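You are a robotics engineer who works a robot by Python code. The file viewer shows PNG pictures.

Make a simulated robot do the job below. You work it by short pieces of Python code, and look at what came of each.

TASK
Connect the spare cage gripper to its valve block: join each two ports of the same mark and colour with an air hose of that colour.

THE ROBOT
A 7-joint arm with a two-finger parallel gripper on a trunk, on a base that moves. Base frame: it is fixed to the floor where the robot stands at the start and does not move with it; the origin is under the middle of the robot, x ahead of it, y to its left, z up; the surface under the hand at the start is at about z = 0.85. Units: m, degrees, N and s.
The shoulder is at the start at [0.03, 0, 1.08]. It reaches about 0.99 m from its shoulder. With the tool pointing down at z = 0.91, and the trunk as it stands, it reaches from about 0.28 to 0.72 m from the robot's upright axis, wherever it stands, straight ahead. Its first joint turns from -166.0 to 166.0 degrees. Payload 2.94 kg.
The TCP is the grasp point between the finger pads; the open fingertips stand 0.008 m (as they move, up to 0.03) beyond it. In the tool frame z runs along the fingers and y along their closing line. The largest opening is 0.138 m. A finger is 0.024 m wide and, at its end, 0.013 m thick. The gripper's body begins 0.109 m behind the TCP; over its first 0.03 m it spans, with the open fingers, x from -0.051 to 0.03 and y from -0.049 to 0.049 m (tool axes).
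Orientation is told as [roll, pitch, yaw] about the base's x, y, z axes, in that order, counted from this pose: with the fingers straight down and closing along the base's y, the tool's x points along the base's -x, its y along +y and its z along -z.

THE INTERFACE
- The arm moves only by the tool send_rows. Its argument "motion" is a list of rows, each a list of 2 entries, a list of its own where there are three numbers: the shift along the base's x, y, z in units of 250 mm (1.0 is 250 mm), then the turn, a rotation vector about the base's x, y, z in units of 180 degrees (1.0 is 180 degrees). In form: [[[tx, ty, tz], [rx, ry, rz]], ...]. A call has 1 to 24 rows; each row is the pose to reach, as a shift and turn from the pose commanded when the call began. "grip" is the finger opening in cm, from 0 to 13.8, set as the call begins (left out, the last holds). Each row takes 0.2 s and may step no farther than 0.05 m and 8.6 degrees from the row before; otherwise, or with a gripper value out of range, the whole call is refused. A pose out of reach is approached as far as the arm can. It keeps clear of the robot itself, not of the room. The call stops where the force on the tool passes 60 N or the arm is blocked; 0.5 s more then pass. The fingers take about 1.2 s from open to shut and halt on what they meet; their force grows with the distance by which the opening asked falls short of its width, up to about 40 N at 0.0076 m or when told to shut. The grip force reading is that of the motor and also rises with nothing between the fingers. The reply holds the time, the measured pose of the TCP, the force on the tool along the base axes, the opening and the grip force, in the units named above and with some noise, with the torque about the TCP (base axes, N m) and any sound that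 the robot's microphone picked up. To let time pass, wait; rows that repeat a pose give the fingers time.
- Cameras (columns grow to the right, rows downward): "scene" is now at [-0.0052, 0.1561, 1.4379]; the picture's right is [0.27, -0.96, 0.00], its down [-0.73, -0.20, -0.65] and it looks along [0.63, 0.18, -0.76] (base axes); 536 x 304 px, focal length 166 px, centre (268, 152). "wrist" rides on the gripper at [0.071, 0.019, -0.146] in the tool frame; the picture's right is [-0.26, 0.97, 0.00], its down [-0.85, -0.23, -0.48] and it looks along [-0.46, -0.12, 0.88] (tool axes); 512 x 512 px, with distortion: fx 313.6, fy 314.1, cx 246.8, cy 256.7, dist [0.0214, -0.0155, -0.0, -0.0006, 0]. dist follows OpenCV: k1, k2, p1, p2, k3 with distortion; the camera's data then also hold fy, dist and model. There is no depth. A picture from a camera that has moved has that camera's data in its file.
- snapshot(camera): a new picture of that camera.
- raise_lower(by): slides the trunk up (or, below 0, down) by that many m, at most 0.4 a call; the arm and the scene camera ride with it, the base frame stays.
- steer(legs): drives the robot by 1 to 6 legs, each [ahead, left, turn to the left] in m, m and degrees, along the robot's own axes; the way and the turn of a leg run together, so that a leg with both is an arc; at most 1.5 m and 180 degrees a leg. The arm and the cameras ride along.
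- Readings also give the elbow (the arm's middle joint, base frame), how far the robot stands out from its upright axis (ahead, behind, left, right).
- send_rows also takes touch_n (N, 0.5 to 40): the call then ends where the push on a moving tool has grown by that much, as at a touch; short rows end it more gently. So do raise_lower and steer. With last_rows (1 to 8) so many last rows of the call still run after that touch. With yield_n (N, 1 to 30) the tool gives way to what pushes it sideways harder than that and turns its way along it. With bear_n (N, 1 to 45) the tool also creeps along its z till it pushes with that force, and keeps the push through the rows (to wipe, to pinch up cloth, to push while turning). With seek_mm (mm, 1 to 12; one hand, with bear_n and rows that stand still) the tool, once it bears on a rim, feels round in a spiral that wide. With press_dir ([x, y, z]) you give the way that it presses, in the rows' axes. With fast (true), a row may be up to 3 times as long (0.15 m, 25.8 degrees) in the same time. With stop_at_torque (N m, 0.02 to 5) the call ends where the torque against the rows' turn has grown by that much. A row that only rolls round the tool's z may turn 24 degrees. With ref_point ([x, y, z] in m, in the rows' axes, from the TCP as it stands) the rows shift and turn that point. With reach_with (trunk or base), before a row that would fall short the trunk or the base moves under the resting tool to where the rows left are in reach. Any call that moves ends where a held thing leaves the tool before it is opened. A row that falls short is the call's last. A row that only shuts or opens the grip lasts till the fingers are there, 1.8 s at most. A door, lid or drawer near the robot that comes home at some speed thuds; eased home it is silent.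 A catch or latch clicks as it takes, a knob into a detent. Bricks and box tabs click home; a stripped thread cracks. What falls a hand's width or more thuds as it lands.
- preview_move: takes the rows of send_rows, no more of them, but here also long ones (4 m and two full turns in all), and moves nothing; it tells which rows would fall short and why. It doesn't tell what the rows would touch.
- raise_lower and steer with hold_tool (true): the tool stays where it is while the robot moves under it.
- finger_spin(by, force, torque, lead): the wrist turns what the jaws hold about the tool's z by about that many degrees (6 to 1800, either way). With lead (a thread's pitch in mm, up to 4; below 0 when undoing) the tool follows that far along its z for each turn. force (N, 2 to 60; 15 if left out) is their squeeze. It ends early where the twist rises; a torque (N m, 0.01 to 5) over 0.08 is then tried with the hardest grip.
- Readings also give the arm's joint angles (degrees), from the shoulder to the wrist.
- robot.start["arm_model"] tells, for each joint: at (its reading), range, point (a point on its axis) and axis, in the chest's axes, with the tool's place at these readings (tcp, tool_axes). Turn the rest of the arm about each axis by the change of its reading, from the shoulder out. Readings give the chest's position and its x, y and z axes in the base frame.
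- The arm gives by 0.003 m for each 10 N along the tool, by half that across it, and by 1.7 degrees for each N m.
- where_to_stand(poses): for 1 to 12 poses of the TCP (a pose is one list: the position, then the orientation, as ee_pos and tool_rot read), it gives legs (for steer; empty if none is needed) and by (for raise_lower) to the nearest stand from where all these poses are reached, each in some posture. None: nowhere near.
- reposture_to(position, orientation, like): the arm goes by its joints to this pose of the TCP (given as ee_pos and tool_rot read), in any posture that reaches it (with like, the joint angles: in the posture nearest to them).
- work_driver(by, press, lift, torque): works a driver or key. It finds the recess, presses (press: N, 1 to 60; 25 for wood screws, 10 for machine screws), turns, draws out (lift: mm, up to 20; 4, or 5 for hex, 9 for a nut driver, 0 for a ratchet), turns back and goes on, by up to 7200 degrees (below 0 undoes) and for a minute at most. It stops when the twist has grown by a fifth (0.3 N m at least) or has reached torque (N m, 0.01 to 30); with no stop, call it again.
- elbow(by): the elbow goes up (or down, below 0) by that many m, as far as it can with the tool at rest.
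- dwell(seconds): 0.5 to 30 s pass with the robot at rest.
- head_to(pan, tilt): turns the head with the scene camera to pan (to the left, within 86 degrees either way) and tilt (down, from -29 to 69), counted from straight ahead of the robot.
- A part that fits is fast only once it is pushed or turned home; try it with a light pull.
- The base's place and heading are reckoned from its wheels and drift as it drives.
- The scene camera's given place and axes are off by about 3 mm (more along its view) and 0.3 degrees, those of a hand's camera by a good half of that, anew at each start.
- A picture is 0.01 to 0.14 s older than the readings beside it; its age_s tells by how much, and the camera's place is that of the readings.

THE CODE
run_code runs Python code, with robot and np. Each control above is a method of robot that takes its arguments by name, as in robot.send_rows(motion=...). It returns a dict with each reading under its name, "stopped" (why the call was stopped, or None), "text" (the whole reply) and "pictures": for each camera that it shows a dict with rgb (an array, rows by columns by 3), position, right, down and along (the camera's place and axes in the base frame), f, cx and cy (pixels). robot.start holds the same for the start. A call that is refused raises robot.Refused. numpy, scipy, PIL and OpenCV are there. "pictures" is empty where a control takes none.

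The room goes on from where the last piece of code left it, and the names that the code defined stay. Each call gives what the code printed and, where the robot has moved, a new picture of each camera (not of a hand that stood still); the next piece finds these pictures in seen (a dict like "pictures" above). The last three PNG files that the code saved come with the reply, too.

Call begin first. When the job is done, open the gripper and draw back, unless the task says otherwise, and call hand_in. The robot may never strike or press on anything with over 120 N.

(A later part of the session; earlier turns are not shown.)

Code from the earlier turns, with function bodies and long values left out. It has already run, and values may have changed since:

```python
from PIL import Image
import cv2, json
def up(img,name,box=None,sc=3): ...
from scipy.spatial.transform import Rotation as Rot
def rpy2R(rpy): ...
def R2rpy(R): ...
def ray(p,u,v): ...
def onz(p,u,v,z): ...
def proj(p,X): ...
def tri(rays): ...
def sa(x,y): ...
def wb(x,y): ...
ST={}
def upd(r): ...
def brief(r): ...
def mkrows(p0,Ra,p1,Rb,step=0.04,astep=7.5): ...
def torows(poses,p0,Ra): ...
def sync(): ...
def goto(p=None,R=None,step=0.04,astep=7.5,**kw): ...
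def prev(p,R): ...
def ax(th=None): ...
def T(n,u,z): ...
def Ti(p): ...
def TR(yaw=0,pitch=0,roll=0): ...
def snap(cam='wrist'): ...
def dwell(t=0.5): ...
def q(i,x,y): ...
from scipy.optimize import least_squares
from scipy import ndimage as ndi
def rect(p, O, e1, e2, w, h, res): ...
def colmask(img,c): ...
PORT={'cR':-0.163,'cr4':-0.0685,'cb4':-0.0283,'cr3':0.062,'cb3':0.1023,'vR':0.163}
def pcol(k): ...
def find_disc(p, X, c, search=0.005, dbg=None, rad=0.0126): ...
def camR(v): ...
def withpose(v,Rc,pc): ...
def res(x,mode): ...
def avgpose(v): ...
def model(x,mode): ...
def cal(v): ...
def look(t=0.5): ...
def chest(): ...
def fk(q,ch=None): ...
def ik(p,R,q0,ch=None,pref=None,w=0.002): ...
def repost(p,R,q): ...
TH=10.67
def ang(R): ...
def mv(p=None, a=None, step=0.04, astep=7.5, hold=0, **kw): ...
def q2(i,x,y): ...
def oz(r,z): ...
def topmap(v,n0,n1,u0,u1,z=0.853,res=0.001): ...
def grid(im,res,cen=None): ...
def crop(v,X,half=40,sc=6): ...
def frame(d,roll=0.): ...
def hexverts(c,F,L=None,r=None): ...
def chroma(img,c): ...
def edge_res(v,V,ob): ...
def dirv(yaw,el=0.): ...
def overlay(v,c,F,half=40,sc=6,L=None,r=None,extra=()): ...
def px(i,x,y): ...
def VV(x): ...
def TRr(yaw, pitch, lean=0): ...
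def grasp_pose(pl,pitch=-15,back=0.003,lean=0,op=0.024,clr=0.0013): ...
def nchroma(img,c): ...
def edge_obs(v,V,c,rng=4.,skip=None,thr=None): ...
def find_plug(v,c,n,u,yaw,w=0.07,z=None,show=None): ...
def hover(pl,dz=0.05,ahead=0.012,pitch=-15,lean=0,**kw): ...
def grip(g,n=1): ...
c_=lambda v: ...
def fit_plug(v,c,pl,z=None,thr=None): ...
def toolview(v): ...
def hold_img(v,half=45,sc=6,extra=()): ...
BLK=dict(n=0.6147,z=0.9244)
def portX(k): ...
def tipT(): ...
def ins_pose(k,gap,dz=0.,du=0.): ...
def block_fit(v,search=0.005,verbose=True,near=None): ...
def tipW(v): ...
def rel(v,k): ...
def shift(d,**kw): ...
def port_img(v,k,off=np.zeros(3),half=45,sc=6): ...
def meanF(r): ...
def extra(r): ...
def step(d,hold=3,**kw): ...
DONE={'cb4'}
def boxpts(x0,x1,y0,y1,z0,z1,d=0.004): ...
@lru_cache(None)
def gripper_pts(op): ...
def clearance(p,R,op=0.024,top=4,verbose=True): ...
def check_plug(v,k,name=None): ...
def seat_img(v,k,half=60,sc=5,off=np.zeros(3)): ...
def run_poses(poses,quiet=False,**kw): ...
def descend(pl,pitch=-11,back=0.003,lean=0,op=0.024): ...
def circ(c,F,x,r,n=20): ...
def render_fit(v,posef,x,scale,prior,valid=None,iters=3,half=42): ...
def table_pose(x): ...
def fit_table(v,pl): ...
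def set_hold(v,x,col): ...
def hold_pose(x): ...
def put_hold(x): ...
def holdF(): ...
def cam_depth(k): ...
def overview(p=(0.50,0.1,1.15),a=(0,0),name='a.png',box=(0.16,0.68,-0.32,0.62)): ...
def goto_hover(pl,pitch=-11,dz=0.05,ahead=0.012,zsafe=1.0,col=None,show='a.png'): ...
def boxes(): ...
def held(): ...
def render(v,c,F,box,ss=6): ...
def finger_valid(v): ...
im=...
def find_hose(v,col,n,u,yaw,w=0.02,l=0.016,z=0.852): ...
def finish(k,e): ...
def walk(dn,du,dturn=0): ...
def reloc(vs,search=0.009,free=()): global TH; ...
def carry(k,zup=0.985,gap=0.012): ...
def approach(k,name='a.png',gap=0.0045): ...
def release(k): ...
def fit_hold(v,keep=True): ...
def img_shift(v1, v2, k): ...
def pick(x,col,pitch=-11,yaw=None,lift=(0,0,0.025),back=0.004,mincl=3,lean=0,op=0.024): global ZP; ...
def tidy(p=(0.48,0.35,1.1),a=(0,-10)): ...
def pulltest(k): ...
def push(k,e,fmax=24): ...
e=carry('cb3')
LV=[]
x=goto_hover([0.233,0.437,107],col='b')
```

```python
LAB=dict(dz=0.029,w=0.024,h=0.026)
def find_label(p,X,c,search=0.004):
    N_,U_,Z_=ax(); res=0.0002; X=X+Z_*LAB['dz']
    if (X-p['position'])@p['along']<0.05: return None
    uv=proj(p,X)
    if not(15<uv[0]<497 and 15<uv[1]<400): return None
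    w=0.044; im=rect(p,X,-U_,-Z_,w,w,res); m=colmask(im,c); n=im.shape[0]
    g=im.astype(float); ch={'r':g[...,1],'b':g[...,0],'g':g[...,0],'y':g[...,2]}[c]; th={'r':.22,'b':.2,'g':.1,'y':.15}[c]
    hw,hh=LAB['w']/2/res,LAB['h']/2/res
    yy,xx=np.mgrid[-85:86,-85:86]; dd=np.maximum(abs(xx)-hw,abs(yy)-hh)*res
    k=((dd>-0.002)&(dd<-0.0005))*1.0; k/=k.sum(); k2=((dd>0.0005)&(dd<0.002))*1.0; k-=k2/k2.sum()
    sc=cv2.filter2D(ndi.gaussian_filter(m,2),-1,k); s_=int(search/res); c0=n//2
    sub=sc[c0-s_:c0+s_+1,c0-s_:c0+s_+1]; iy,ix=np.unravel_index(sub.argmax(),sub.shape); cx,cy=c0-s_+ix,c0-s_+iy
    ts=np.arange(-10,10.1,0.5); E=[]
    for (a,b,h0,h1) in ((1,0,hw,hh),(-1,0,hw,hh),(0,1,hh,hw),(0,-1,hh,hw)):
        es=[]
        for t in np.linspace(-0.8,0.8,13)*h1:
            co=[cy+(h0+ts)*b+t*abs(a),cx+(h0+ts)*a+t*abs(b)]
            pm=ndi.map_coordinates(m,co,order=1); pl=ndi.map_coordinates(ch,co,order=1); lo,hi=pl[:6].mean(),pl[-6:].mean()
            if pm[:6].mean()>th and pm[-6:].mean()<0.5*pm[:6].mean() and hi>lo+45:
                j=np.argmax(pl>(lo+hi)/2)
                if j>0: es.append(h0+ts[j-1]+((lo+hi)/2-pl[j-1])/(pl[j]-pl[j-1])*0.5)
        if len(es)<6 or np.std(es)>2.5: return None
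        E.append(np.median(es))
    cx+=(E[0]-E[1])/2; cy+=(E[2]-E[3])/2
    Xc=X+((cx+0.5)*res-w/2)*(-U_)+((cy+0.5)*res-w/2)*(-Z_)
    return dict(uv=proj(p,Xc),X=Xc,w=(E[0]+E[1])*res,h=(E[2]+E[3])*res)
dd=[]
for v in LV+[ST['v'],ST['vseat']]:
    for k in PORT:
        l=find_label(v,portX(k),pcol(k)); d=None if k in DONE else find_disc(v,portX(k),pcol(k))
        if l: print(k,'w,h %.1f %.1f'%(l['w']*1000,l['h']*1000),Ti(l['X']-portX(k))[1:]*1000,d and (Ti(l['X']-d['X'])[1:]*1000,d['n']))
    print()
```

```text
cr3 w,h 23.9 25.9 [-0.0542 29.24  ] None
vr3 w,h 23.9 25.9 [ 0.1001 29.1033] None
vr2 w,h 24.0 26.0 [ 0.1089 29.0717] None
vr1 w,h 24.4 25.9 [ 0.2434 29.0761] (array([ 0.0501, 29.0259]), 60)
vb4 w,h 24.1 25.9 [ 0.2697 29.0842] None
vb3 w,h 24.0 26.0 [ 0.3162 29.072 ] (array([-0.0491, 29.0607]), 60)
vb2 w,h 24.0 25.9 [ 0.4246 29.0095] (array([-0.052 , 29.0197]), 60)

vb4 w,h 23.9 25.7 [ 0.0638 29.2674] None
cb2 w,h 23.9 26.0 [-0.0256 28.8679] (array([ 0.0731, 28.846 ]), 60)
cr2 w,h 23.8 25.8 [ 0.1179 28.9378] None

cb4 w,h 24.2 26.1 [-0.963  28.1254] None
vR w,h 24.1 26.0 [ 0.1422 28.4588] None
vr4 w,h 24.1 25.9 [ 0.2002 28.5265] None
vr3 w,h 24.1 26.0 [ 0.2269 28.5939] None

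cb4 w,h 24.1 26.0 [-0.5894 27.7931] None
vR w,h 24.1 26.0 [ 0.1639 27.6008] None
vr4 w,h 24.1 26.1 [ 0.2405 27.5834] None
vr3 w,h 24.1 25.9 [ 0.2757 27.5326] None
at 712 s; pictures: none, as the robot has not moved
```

```python
def feats(v,search=0.005,near=None):
    ob=[]
    for k in PORT:
        if near is not None and abs(PORT[k]-near)>0.22: continue
        if k not in DONE:
            d=find_disc(v,portX(k),pcol(k),search=search)
            if d and d['n']>=36 and d['rms']<0.00016 and abs(d['rad']-0.0125)<0.0005: ob.append((k,0.,d['uv']))
        l=find_label(v,portX(k),pcol(k),search=min(search,0.005))
        if l and abs(l['w']-0.024)<0.0007 and abs(l['h']-0.026)<0.0007: ob.append((k,LAB['dz'],l['uv']))
    return ob
def block_fit(v,search=0.005,verbose=True,near=None):
    ob=feats(v,search,near)
    if not ob: print('no discs'); return np.zeros(3)
    f=least_squares(lambda x:np.r_[np.concatenate([(proj(v,portX(k)+T(*x)+[0,0,dz])-uv) for k,dz,uv in ob]),x[0]*300],np.zeros(3),x_scale=1e-3,loss='soft_l1',f_scale=0.5)
    if verbose: print('marks',[o[0]+('L' if o[1] else '') for o in ob],'offset mm',f.x*1000,'rms %.2f'%np.sqrt(np.mean(f.fun**2)))
    return f.x
def reloc(vs,search=0.005):
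    global TH
    ob=[(i,)+o for i,v in enumerate(vs) for o in feats(v,search)]
    uc=np.mean([PORT[o[1]] for o in ob])
    P=lambda x,k:T(BLK['n']+x[0]-np.radians(x[3])*(PORT[k]-uc),PORT[k]+x[1],BLK['z']+x[2])
    f=least_squares(lambda x:np.concatenate([proj(vs[i],P(x,k)+[0,0,dz])-uv for i,k,dz,uv in ob]),np.zeros(4),x_scale=[1e-3]*3+[0.1],loss='soft_l1')
    print(len(ob),'obs',sorted({o[1] for o in ob}),'rms %.2f'%np.sqrt(np.mean(f.fun**2)),'dn,du,dz mm',f.x[:3]*1000,'dyaw',f.x[3])
    Xs={k:P(f.x,k) for k in PORT}; TH=TH+f.x[3]
    for k in PORT: PORT[k]=Ti(Xs[k])[1]
    BLK['n']=float(np.mean([Ti(X)[0] for X in Xs.values()])); BLK['z']+=f.x[2]
    print('TH',TH,BLK,'du',PORT['vR']-0.1551)
v=pick(x,'b',-11,lift=(0.012,-0.015,0.025))
e=carry('vb3')
```

```text
clear [(282.5, 'body', 'vb1'), (293.6, 'body', 'vb4')]
in hand [-2.9624  1.0804 27.209 ] tilt 10.2 yaw off 0.6
corr mm [-0.535  -2.0612  0.    ] touch True dz mm -0.8 F [ 0.1516  0.1041 -0.13  ]
pre-close [  0.2358   0.4362 107.2846   1.1605  -0.8418] rms 3.7
in hand [-5.5628 -0.1789 26.4082] tilt 9.9 yaw off 0.4
open 0.016 39.7 F [ 0.0833 -0.2087  0.05  ]
hold fit mm [-6.0821 -0.3604 26.631 ] tilt 10.2 roll 2 rms 6.0 open 0.0160
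hold fit mm [-6.2867 -0.5887 26.3299] tilt 8.2 roll -1 rms 5.3 open 0.0160
marks ['vr4L', 'vr3L', 'vr2L', 'vb1L', 'vP', 'vPL'] offset mm [-0.7302  0.455  -0.2535] rms 0.16
port-tip mm [  5.5696  -0.3445 -18.883 ] dir [ 1.      0.0013 -0.0003]
marks ['vr4L', 'vr3L', 'vr2L', 'vb1L', 'vP', 'vPL'] offset mm [-0.4542  0.5638 -0.2774] rms 0.16
port-tip mm [4.2939 0.3627 0.0263] dir [ 1.      0.002  -0.0005]
[-3.3, 46.8, -5.1, 71.0, 4.8, 54.2, -2.2] F [-0.6089  0.0623  0.61  ] 0.016
clear [(2.5, 'tip-1', 'vb4'), (6.7, 'tip+1', 'valve'), (6.7, 'tip-1', 'valve'), (8.5, 'knuckle+1', 'valve')]
at 730 s; pictures: scene, wrist, b.png, c.png, a.png
```

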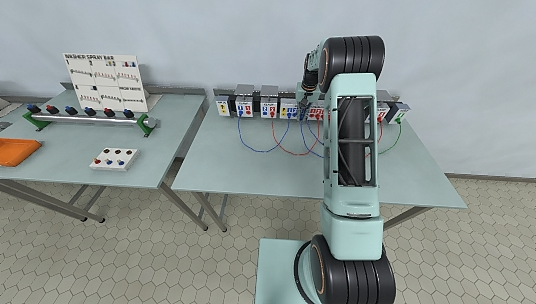

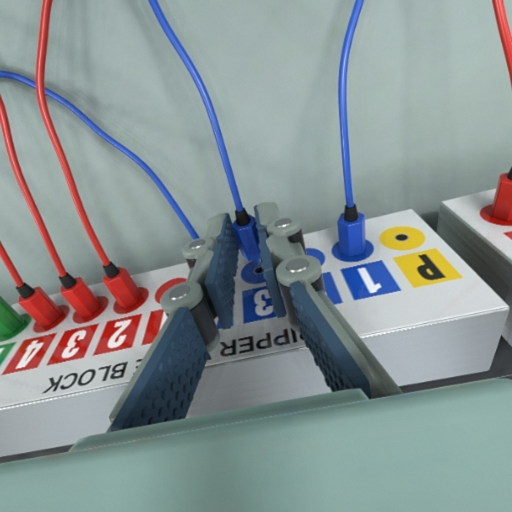

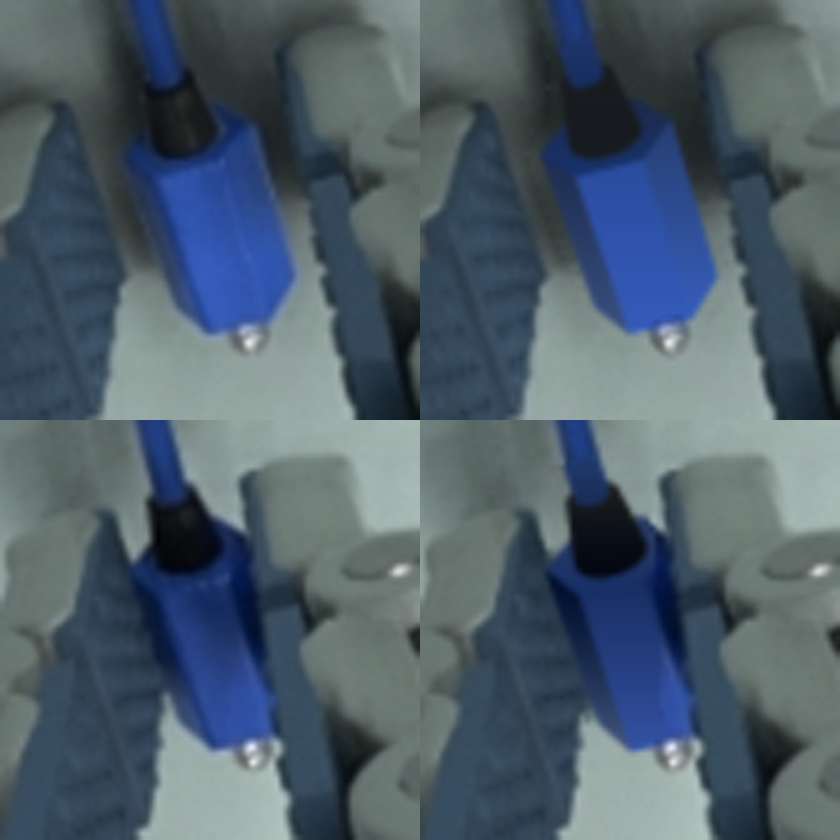

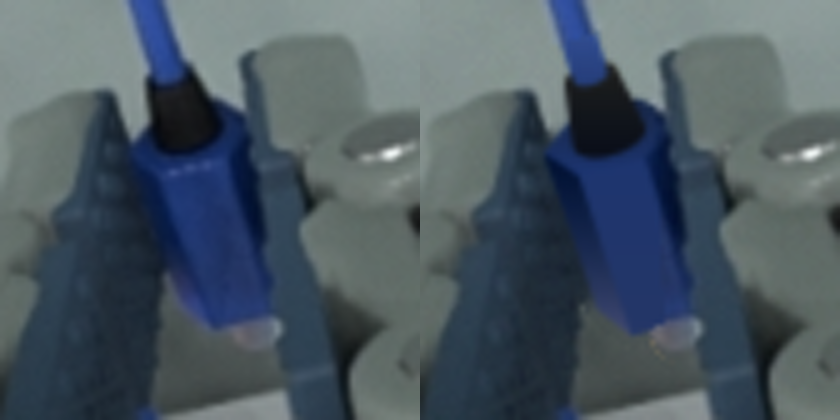

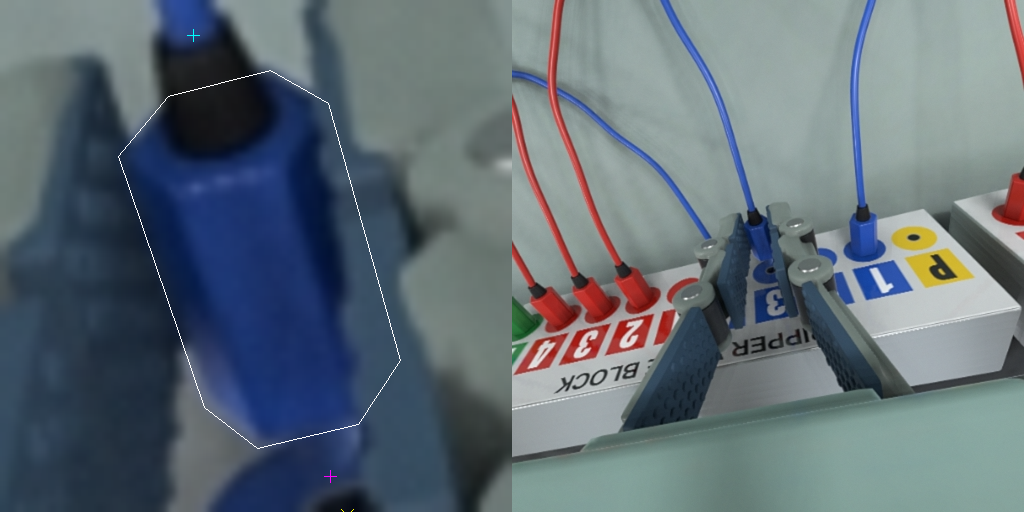

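```python
e[2]+=0.0005
if finish('vb3',e):
    tidy((0.40,0.25,1.1),(0,-10))
    r=mv((0.25,0.0,1.08),(50,-15),quiet=True,grip=13)
    b=ST['r']['robot x, y, heading']; bn,bu=Ti(np.array([b[0],b[1],0]))[:2]
    prev(T(bn+0.2,bu-0.45,1.0),TR(88,-28))
    r=mv((bn+0.2,bu-0.45,1.0),(88,-28)); S1=look()
    up(S1['rgb'],'a.png',None,2)
    r=mv((bn+0.3,bu-0.38,1.0),(102,-25)); S2=look()
    up(S2['rgb'],'c.png',None,2); print(bn,bu,r['chest position'])
```

```text
| ['heard: snap']
0:(0.5 -0.2 -0.0) 2:(-0.8 -0.7 0.6) 4:(-2.3 -1.9 0.8) 6:(-4.2 -1.3 1.2) 8:(-5.9 -1.8 1.2) 10:(-9.1 -2.3 2.7) 12:(-12.5 -1.4 3.5) 14:(-11.6 -0.9 2.9)SNAP 16:(-11.0 -1.2 2.3) 18:(-16.3 -1.3 2.5) 20:(-19.7 -1.2 4.5)
seated depth [-10.0178   0.3832  -0.0783] snap True
pull [ 3.967  -2.2426 -0.07  ] label shift px [0.25 0.75]
rest [ 2.3753 -1.4484  0.21  ]
OK 0.016
released 0.0195 0.0 [ 0.2863 -0.4296 -0.15  ] []
every row is in reach
t 751.1 pos [ 0.1185 -0.0995  0.9999] rot [0.1, -28.0, 99.0] F [-0.5, -0.6, 0.9] T [0.04, -0.01, -0.03] open 0.1297 ff 0.1 stop None
   | joints allow a turn about the tool's z of: [360.0, -10.0]
t 752.8 pos [ 0.2041 -0.014   1.0014] rot [0.2, -24.8, 112.5] F [0.5, -1.2, 0.5] T [0.03, -0.03, -0.02] open 0.1297 ff 0.0 stop None
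   | joints allow a turn about the tool's z of: [360.0, -10.0]
-0.1014024090624902 0.32947643532781434 [-0.1627, 0.3036, 1.1293]
at 753 s; pictures: scene, wrist, b.png, a.png, c.png
```

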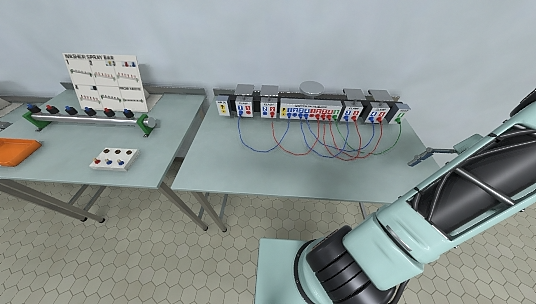

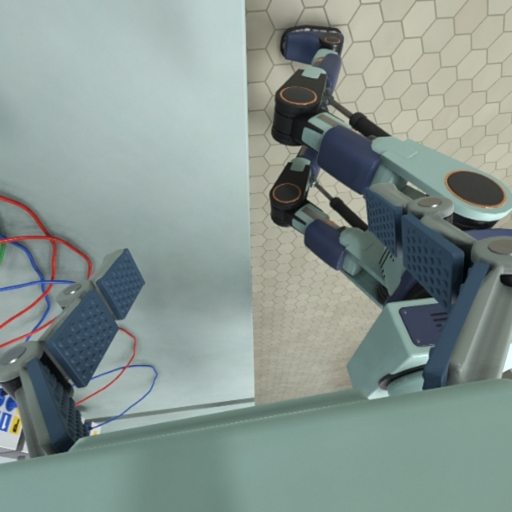

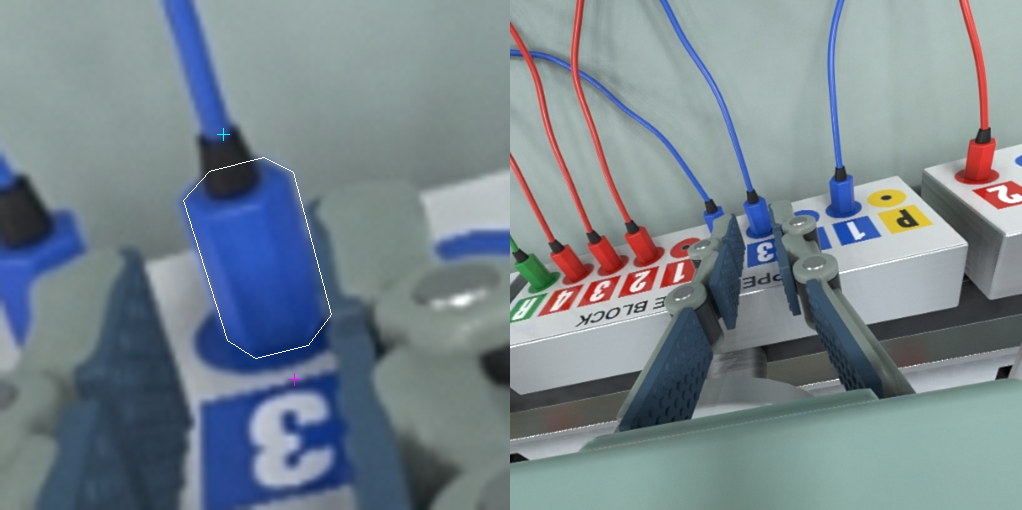

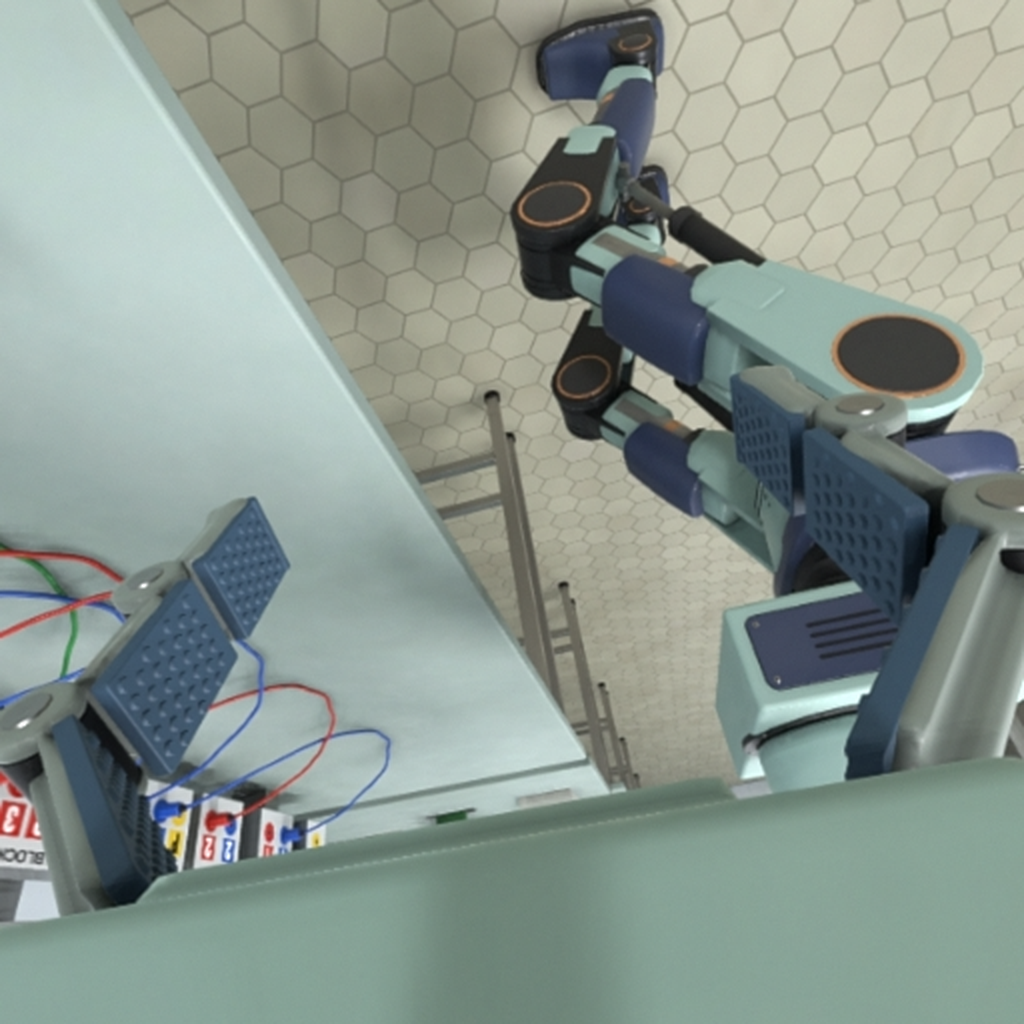

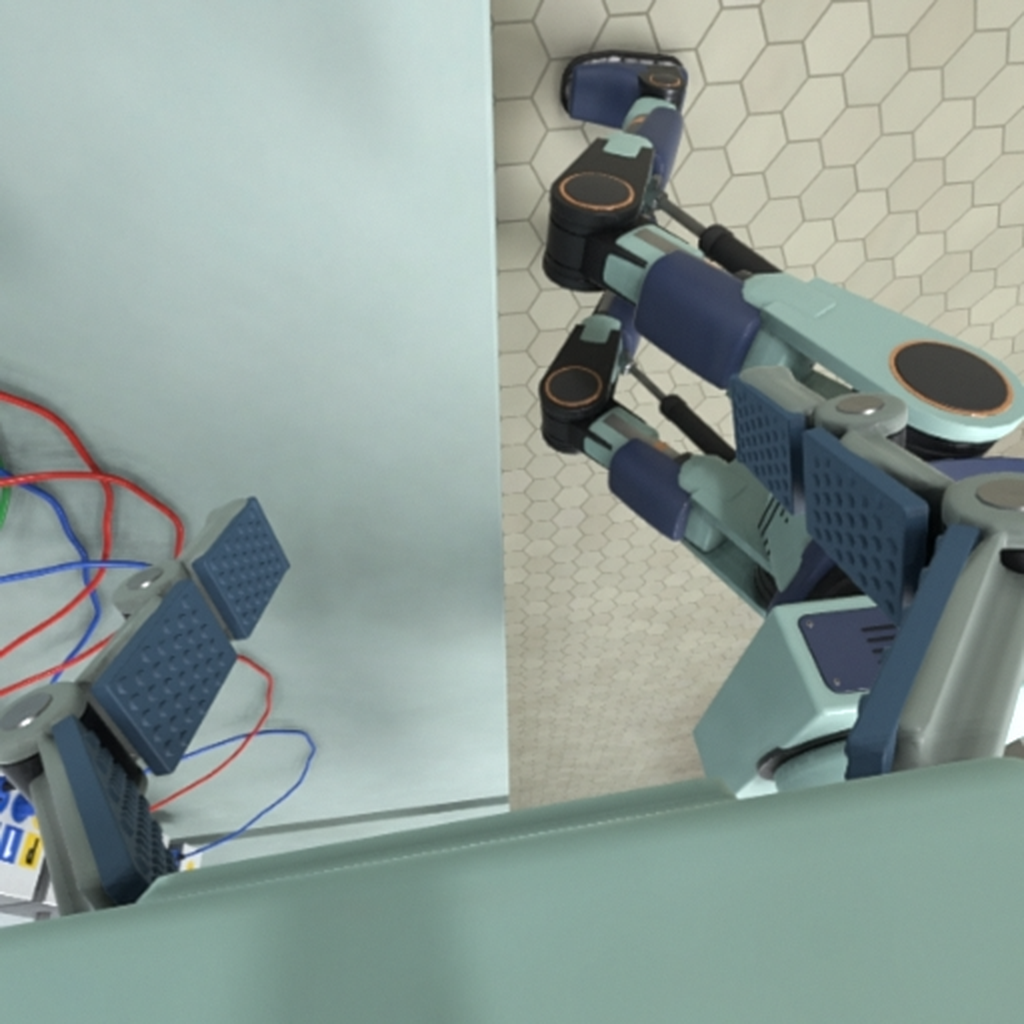

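```python
h_=lambda v,x,y:ray(v,(x+0.5)/2-0.5,(y+0.5)/2-0.5)
for k,a,b in [('torso bottom near',(724,610),(772,606)),('torso top near',(762,715),(820,714)),('torso bottom far',(716,705),(695,735)),('knee',(554,203),(597,190)),('hip',(898,355),(952,377)),('thigh pad',(702,375),(728,385))]:
    X,e_=tri([h_(S1,*a),h_(S2,*b)]); print(k,Ti(X)-[bn,bu,0],np.round(e_,4))
print('edge',[Ti(onz(S2,x/2,y/2,0.85)) for x,y in [(490,10),(497,400),(509,790)]])
r=mv((0.25,0.05,1.1),(50,-15),quiet=True,grip=1.6); tidy((0.42,0.33,1.15),(0,-10))
for base_n in (0.05,0.07):
  for cz in (1.13,1.17):
    for n,u,ln in [(0.78,0.36,0),(0.817,0.2,0),(0.845,0.2,0),(0.845,0.2,5)]:
        ch=(T(base_n,u,cz),Rot.from_euler('z',TH,degrees=True).as_matrix())
        p,R=grasp_pose([n,u,-90],0,0,ln,0.014,0); q_,e1,e2=ik(p,R,[0,70,0,30,0,80,90],ch); print(base_n,cz,n,ln,q_.round(0),round(e1,4),round(e2,1),'elbow',Ti(fk(q_,ch)[2][3]).round(3))
```

```text
torso bottom near [ 0.0964 -0.1043  0.9065] [0.0007 0.0007]
torso top near [ 0.0971 -0.1072  0.9865] [0.0015 0.0015]
torso bottom far [0.0946 0.1555 0.9117] [0.002 0.002]
knee [ 0.1328 -0.18    0.4433] [0.0002 0.0002]
hip [-0.0751 -0.1756  0.7671] [0.0002 0.0002]
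thigh pad [ 0.0342 -0.0803  0.6502] [0.0003 0.0003]
edge [array([ 0.1813, -0.1131,  0.85  ]), array([0.1826, 0.0555, 0.85  ]), array([0.1808, 0.8837, 0.85  ])]
0.05 1.13 0.78 0 [-0. 72.  0. 33.  0. 75. 90.] 0.0 0.0 elbow [0.433 0.36  1.209]
0.05 1.13 0.817 0 [ 0. 83.  1. 11. -1. 84. 90.] 0.0132 2.3 elbow [0.441 0.2   1.141]
0.05 1.13 0.845 0 [-0. 83. -0. 11.  0. 81. 90.] 0.0286 4.9 elbow [0.441 0.2   1.14 ]
0.05 1.13 0.845 5 [ 0. 83.  0. 11. -0. 79. 90.] 0.0144 2.5 elbow [0.441 0.2   1.14 ]
0.05 1.17 0.78 0 [-0. 75.  0. 33.  0. 72. 90.] 0.0 0.0 elbow [0.437 0.36  1.229]
0.05 1.17 0.817 0 [-0. 86. -0. 11.  0. 81. 90.] 0.0132 2.3 elbow [0.441 0.2   1.161]
0.05 1.17 0.845 0 [ 0. 86.  0. 11. -0. 78. 90.] 0.0286 4.9 elbow [0.441 0.2   1.161]
0.05 1.17 0.845 5 [-0. 86. -0. 11.  0. 75. 90.] 0.0144 2.5 elbow [0.441 0.2   1.161]
0.07 1.13 0.78 0 [-0. 65.  0. 46.  0. 69. 90.] 0.0 0.0 elbow [0.442 0.36  1.248]
0.07 1.13 0.817 0 [-0. 83. -0. 11.  0. 86. 90.] 0.0023 0.4 elbow [0.461 0.2   1.141]
0.07 1.13 0.845 0 [-0. 83. -0. 11.  0. 83. 90.] 0.0176 3.0 elbow [0.461 0.2   1.141]
0.07 1.13 0.845 5 [-0. 83. -0. 11.  0. 81. 90.] 0.0034 0.6 elbow [0.461 0.2   1.141]
0.07 1.17 0.78 0 [-0. 69.  0. 46.  0. 65. 90.] 0.0 0.0 elbow [0.448 0.36  1.268]
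0.07 1.17 0.817 0 [-0. 86. -0. 11.  0. 83. 90.] 0.0022 0.4 elbow [0.461 0.2   1.161]
0.07 1.17 0.845 0 [-0. 86. -1. 11.  1. 80. 90.] 0.0176 3.0 elbow [0.461 0.2   1.161]
0.07 1.17 0.845 5 [-0. 86. -0. 11.  0. 77. 90.] 0.0034 0.6 elbow [0.461 0.2   1.161]
at 758 s; pictures: scene, wrist
```

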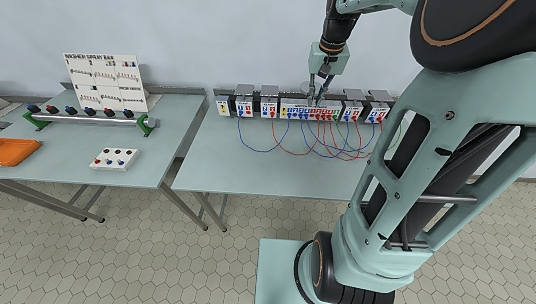

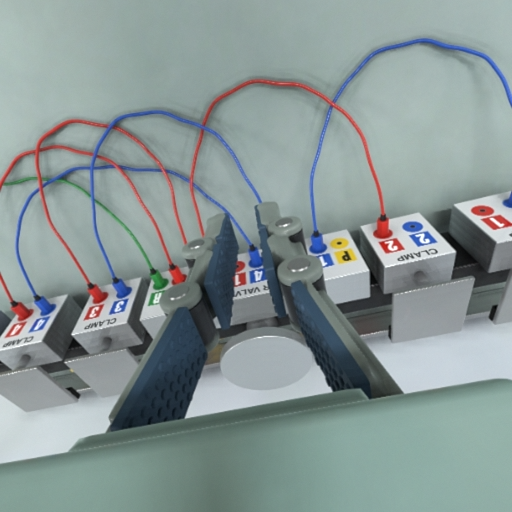

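```python
def onu(r_,u): 
    o,d=r_; U=ax()[1]; return Ti(o+d*(u-o@U)/(d@U))
for nm,v,pts in [('S1',S1,[(776,590),(782,545),(795,520),(770,565)]),('S2',S2,[(768,605),(800,565),(755,580)])]:
    for p_ in pts: print(nm,p_,[(onu(h_(v,*p_),bu+du)-[bn,bu,0]).round(3) for du in (-0.08,0,0.08)])
for n in (0.78,0.82,0.845):
    p,R=grasp_pose([n,0.2,-90],0,0,0,0.014,0)
    r=robot.where_to_stand(poses=[list(map(float,p))+list(map(float,R2rpy(R)))]); print(n,r['text'])
```

```text
S1 (776, 590) [array([ 0.049, -0.08 ,  0.89 ]), array([0.028, 0.   , 0.858]), array([0.008, 0.08 , 0.825])]
S1 (782, 545) [array([ 0.03 , -0.08 ,  0.853]), array([0.007, 0.   , 0.815]), array([-0.016,  0.08 ,  0.776])]
S1 (795, 520) [array([ 0.013, -0.08 ,  0.833]), array([-0.014,  0.   ,  0.792]), array([-0.04,  0.08,  0.75])]
S1 (770, 565) [array([ 0.046, -0.08 ,  0.868]), array([0.025, 0.   , 0.832]), array([0.003, 0.08 , 0.796])]
S2 (768, 605) [array([ 0.086, -0.08 ,  0.893]), array([0.045, 0.   , 0.853]), array([0.003, 0.08 , 0.814])]
S2 (800, 565) [array([ 0.048, -0.08 ,  0.861]), array([-0.   ,  0.   ,  0.816]), array([-0.049,  0.08 ,  0.771])]
S2 (755, 580) [array([ 0.088, -0.08 ,  0.87 ]), array([0.047, 0.   , 0.827]), array([0.006, 0.08 , 0.783])]
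0.78 legs: [[0.375, -0.15, 0.0], [0.0, 0.0, 30.0]]
by: -0.3
0.82 legs: [[0.375, -0.15, 0.0], [0.0, 0.0, 30.0]]
by: -0.3
0.845 legs: [[0.375, -0.15, 0.0], [0.0, 0.0, 30.0]]
by: -0.3
at 758 s; pictures: scene, wrist
```

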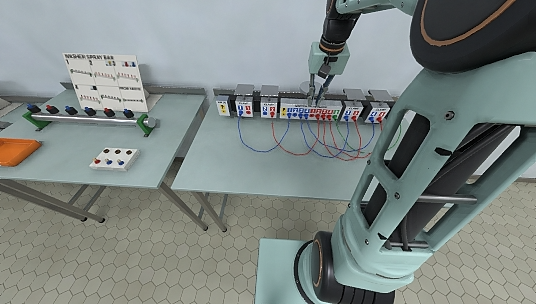

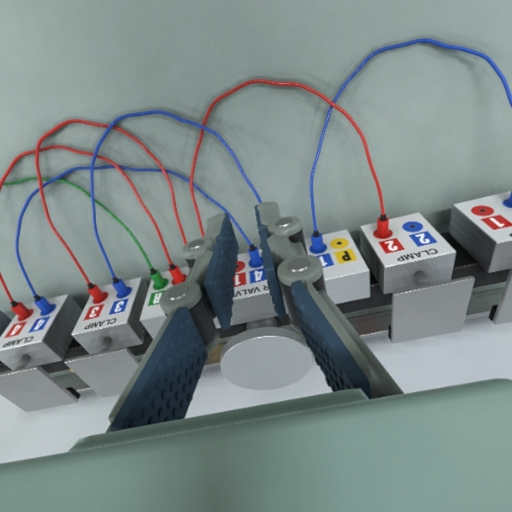

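```python
r=upd(robot.raise_lower(by=0.05)); sync()
r=mv((0.36,0.33,1.25),(0,-10),quiet=True)
def base(): b=ST['r']['robot x, y, heading']; return Ti(np.array([b[0],b[1],0]))[:2]
for dn,du in [(0.03,0),(0.03,0),(0.03,0),(0.03,0),(0.03,0)]:
    t0=dwell()['time']; r=walk(dn,du); print('   dt',round(r['time']-t0,1))
    if r['stopped']: break
```

```text
t 761.1 pos [0.3236 0.3943 1.2492] rot [0.1, -9.9, 10.3] F [-0.3, 0.1, 0.1] T [0.02, 0.0, -0.02] open 0.0156 ff 0.1 stop None
base n,u [-0.0768  0.3287] heading 10.9 chest z 1.1773
   dt 1.0
t 762.7 pos [0.3539 0.4013 1.2496] rot [0.1, -9.9, 10.3] F [0.2, 0.1, -0.1] T [-0.03, 0.02, -0.02] open 0.0156 ff 0.1 stop None
base n,u [-0.0431  0.3323] heading 10.8 chest z 1.1789
   dt 1.0
t 764.3 pos [0.3838 0.4064 1.2499] rot [0.1, -9.9, 10.3] F [-0.1, -0.3, -0.7] T [0.03, 0.03, -0.01] open 0.0156 ff 0.1 stop None
base n,u [-0.011   0.3312] heading 11.0 chest z 1.1782
   dt 1.1
t 765.9 pos [0.4125 0.4129 1.25  ] rot [0.1, -9.9, 10.3] F [-0.5, -0.1, -0.2] T [-0.02, 0.03, 0.01] open 0.0156 ff 0.0 stop None
base n,u [0.0157 0.3299] heading 10.8 chest z 1.1787
   dt 1.1
t 767.5 pos [0.4413 0.4179 1.2494] rot [0.1, -9.9, 10.3] F [-0.9, 0.5, 0.0] T [-0.01, -0.02, 0.01] open 0.0156 ff 0.1 stop None
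base n,u [0.042  0.3296] heading 10.8 chest z 1.1789
   dt 1.1
at 768 s; pictures: scene, wrist
```

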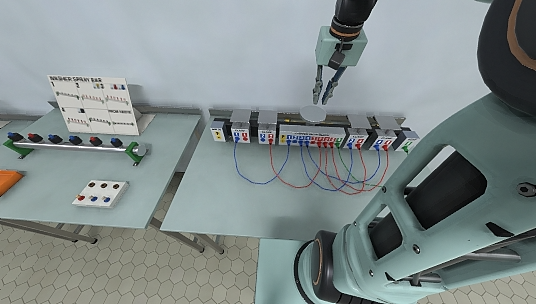

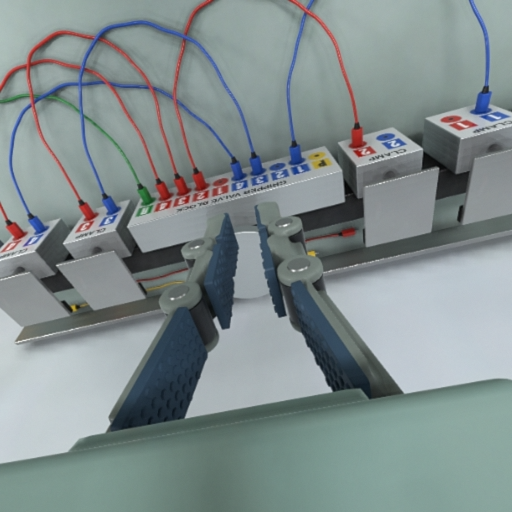

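```python
for dn,du in [(0.025,0),(0.025,0),(0.022,0)]:
    t0=dwell()['time']; r=walk(dn,du); dt=r['time']-t0; print('   dt',round(dt,1))
    if r['stopped'] or dt>1.4: break
```

```text
t 769.1 pos [0.4673 0.4234 1.25  ] rot [0.1, -9.9, 10.3] F [-0.3, -0.2, -0.9] T [-0.02, 0.04, 0.01] open 0.0156 ff 0.1 stop None
base n,u [0.0719 0.3293] heading 10.7 chest z 1.1772
   dt 1.1
t 771.9 pos [0.4709 0.4244 1.2503] rot [0.1, -9.9, 10.3] F [1.6, 0.0, -0.3] T [-0.01, -0.01, 0.0] open 0.0156 ff 0.0 stop stopped in leg 1: the robot was blocked (the scanner: something stands in the base's way); the commanded pose is now the measured one
   | stops so far: 1
   | stopped in leg 1: the robot was blocked (the scanner: something stands in the base's way); the commanded pose is now the measured one
base n,u [0.074  0.3302] heading 10.9 chest z 1.1779
   dt 2.3
at 772 s; pictures: scene, wrist
```

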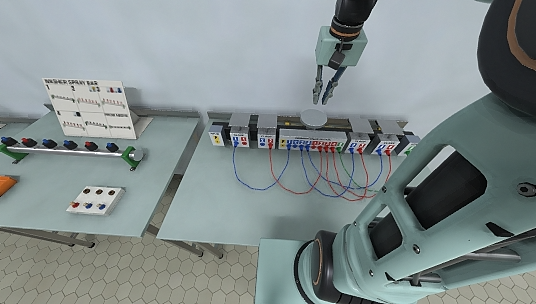

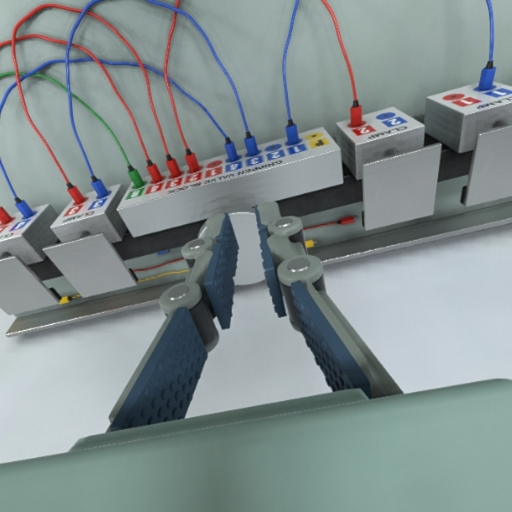

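```python
LV=[]
for u in (0.2,0.55):
    r=mv((0.52,u,1.03),(0,-12),quiet=True,grip=10); LV.append(look())
reloc(LV); print(base())
r=mv((0.60,0.25,1.15),(-60,-5),quiet=True,grip=2.4)
r=mv((0.78,0.13,1.10),(-90,-5)); print(r['joint angles'],r['elbow'])
K1=look(); up(K1['rgb'],'a.png',None,2)
```

```text
| ['stops so far: 1']
   | ['stops so far: 1']
13 obs ['cP', 'cb2', 'cb4', 'cr1', 'cr2', 'vR', 'vb2', 'vb4', 'vr2', 'vr3', 'vr4'] rms 0.35 dn,du,dz mm [ 0.0457 -0.1542 -0.2696] dyaw -0.11620267221365499
TH 10.412548814347232 {'n': 0.611600088742643, 'z': np.float64(0.9249058418308557)} du 0.002850784649092941
[0.0733 0.3304]
   | ['stops so far: 1']
!! stopped/short None [ 0.0113 -0.0036 -0.0016]
t 781.3 pos [0.7324 0.2724 1.1016] rot [0.0, -5.0, -78.0] F [-0.3, 0.2, 0.4] T [0.03, 0.01, 0.0] open 0.0238 ff 0.0 stop None
   | out of reach, approached as far as the arm can: row 6 (row 6: the arm is stretched; short by 0.011 m and 1.0 degrees)
   | joints allow a turn about the tool's z of: [100.0, -240.0]
   | stops so far: 1
Traceback (most recent call last):
  File "code95", line 7, in <module>
    r=mv((0.78,0.13,1.10),(-90,-5)); print(r['joint angles'],r['elbow'])
  File "code15", line 11, in mv
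    return run_poses(poses+[poses[-1]]*hold,**kw)
  File "code40", line 13, in run_poses
    if not touch: brief(r); raise Exception('stopped')
                            ^^^^^^^^^^^^^^^^^^^^^^^^^^
Exception: stopped
at 781 s; pictures: scene, wrist
```

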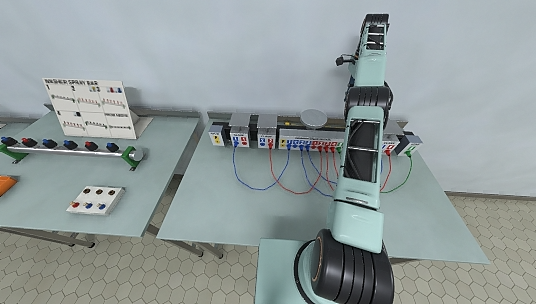

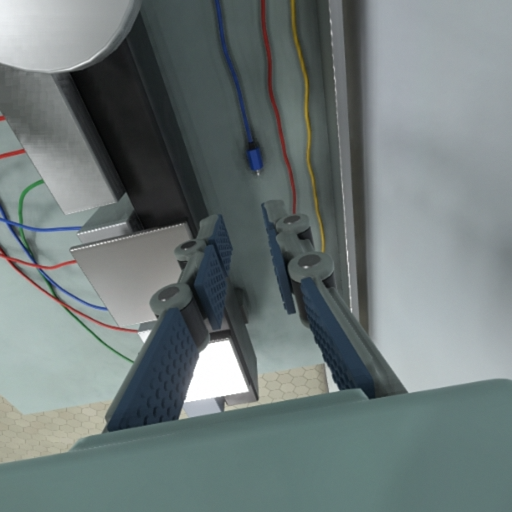

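```python
def extra(r):
    known=('time','ee_pos','tool_rot','force:','torque','opening','finger_force','joint angles','elbow','trunk travel','robot x','stands out','chest','head pan','joints allow','mean force','stops so far')
    return [l for l in r['text'].split('\n') if l and not l.startswith(known)]
K1=look(); bd=find_plug(K1,'b',0.781,0.11,-90,show='a.png')
for u in (0.1,0.15,0.2,0.25): find_hose(K1,'r',0.817,u,-90); find_hose(K1,'y',0.845,u,-90)
im=grid(topmap(K1,0.68,0.92,-0.05,0.3,z=0.852,res=0.0003),0.0003); Image.fromarray(im).save('b.png')
for ln in (0,2):
  p,R=grasp_pose(bd,-11,0.004,ln,0.024,0); clearance(p,R); print(ik(p,R,ST['r']['joint angles']))
  p,R=grasp_pose(bd,-11,0.004,ln,0.024,0); p=p+[0,0,0.05]; print(ik(p,R,ST['r']['joint angles']))
```

```text
plug b n,u,yaw [  0.7794   0.1077 -88.6257] rms 0.36 pts 26 score 22
hose [  0.817    0.1    -84.1116]
Traceback (most recent call last):
  File "code96", line 6, in <module>
    for u in (0.1,0.15,0.2,0.25): find_hose(K1,'r',0.817,u,-90); find_hose(K1,'y',0.845,u,-90)
                                                                 ~~~~~~~~~^^^^^^^^^^^^^^^^^^^^
  File "code52", line 11, in find_hose
    X=Ti(T(n,u,z)+s_*best[1]); out=np.array([X[0],X[1],yaw+np.degrees(np.arctan(best[0]))]); print('hose',out); return out
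                     ~~~~^^^
TypeError: 'NoneType' object is not subscriptable
at 782 s; pictures: scene, wrist, a.png
```

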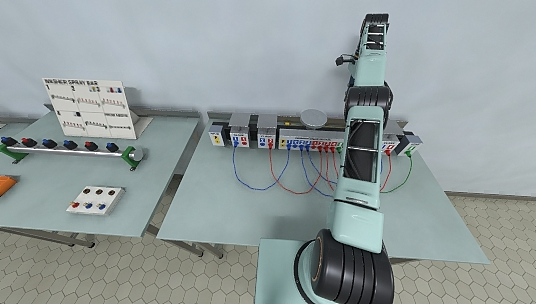

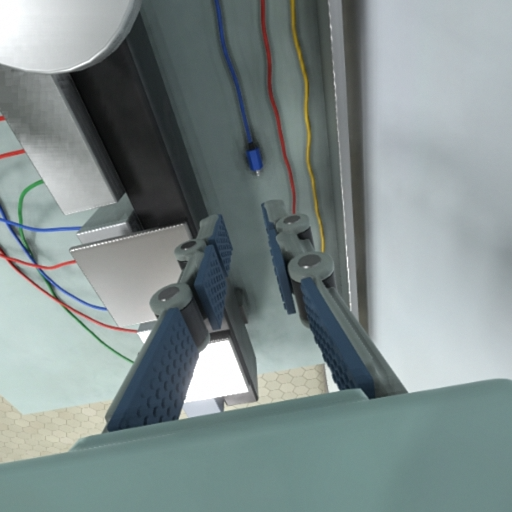

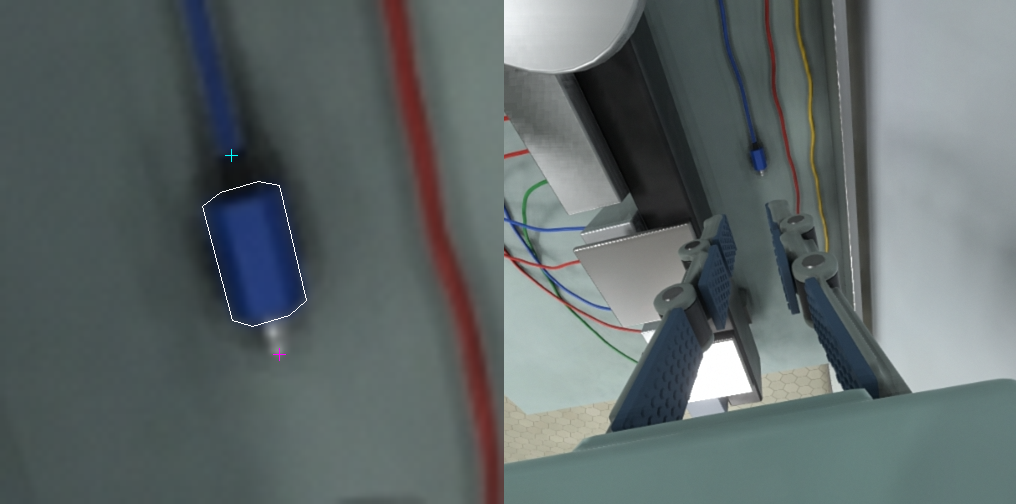

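```python
print('plate corners',[Ti(onz(K1,*p_,1.023)) for p_ in [(190,223),(71,247)]])
print('rail top',[Ti(onz(K1,*p_,0.905)) for p_ in [(328,0),(340,180),(351,310),(342,0),(352,200)]])
print('yellow',[Ti(onz(K1,*p_,0.852))[:2] for p_ in [(294,0),(297,40),(306,85),(308,125),(308,160),(314,190),(321,240)]])
im=grid(topmap(K1,0.68,0.92,-0.05,0.3,z=0.852,res=0.0003),0.0003); Image.fromarray(np.clip(im*1.5,0,255).astype(np.uint8)).save('b.png')
for ln in (0,2):
  p,R=grasp_pose(bd,-11,0.004,ln,0.024,0); clearance(p,R); print(ik(p,R,ST['r']['joint angles']))
  p=p+[0,0,0.05]; print(ik(p,R,ST['r']['joint angles']))
```

```text
plate corners [array([0.724 , 0.1203, 1.023 ]), array([0.626 , 0.1225, 1.023 ])]
rail top [array([0.8684, 0.2353, 0.905 ]), array([0.868 , 0.0769, 0.905 ]), array([ 0.8705, -0.124 ,  0.905 ]), array([0.8798, 0.2327, 0.905 ]), array([0.8799, 0.0496, 0.905 ])]
yellow [array([0.8493, 0.2451]), array([0.8476, 0.2131]), array([0.8515, 0.171 ]), array([0.8488, 0.1298]), array([0.8439, 0.0895]), array([0.8468, 0.0488]), array([ 0.8482, -0.0292])]
clear [(7.1, 'body', 'platec3'), (9.0, 'cam', 'flange'), (22.0, 'body', 'beam'), (25.3, 'prox-1', 'platec3')]
(array([  8.7984,  73.7232, -15.3986,  39.248 ,   4.5189,  64.9866,  74.3566]), np.float64(9.508440877974032e-07), np.float64(0.00020798814092517435))
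(array([  8.7562,  69.4744, -15.4602,  39.4453,   4.1097,  68.9503,  73.7279]), np.float64(9.521283600162803e-07), np.float64(0.00020275941052652516))
clear [(1.3, 'body', 'platec3'), (2.9, 'cam', 'flange'), (17.7, 'body', 'beam'), (22.4, 'prox-1', 'platec3')]
(array([  8.3146,  70.8682, -15.3326,  45.171 ,   4.9293,  60.0669,  74.0785]), np.float64(9.851638426563415e-07), np.float64(0.0002202601834048897))
(array([  8.2724,  66.5817, -15.4062,  45.314 ,   4.447 ,  64.1206,  73.5298]), np.float64(9.857711800027272e-07), np.float64(0.00021502019157610325))
at 782 s; pictures: b.png
```

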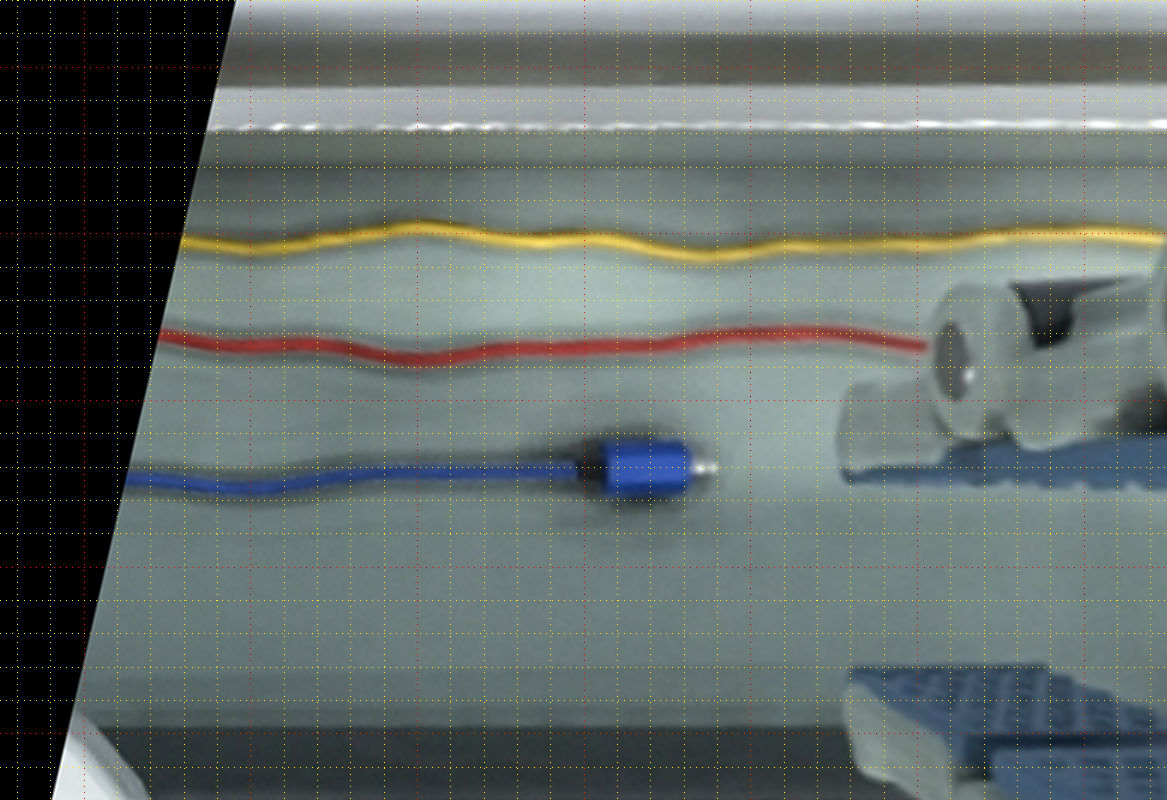

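```python
def hover_back(pl,col,lean=0,pitch=-11,op=0.024,dz=0.05,show='a.png'):
    p,R=grasp_pose(pl,pitch,0.004,lean,op,0); p=p+dirv(pl[2])*0.012
    for h in (0.15,0.12,0.09,0.06,dz): print(h,clearance(p+[0,0,h],R,op,verbose=False),end='; ')
    if min(clearance(p+[0,0,h],R,op,verbose=False) for h in (0.15,0.12,0.09,0.06,dz))<3: raise Exception('not clear')
    goto(p+[0,0,0.15],R,step=0.02,quiet=True)
    r=goto(p+[0,0,dz],R,step=0.01,quiet=True,touch_n=4); print('q',r['joint angles'],r['elbow'],r['stopped'])
    v=look(); x=find_plug(v,col,*pl); x,im=fit_table(v,x)
    Image.fromarray(np.hstack([np.vstack([im,np.zeros((92,840,3),np.uint8)]),v['rgb']])).save(show); return x
x=hover_back([0.7805,0.1077,-89],'b')
```

```text
0.15 25.0; 0.12 24.8; 0.09 20.4; 0.06 19.1; 0.05 12.6; q [10.4, 71.5, -15.0, 34.9, 4.0, 71.4, 73.2] [0.398, 0.3367, 1.2615] None
plug b n,u,yaw [  0.7794   0.1093 -89.0046] rms 0.48 pts 53 score 48
table fit n,u,yaw,el,roll [  0.7793   0.1095 -88.4775   0.3948   1.8151] rms 3.3
at 788 s; pictures: scene, wrist, a.png
```

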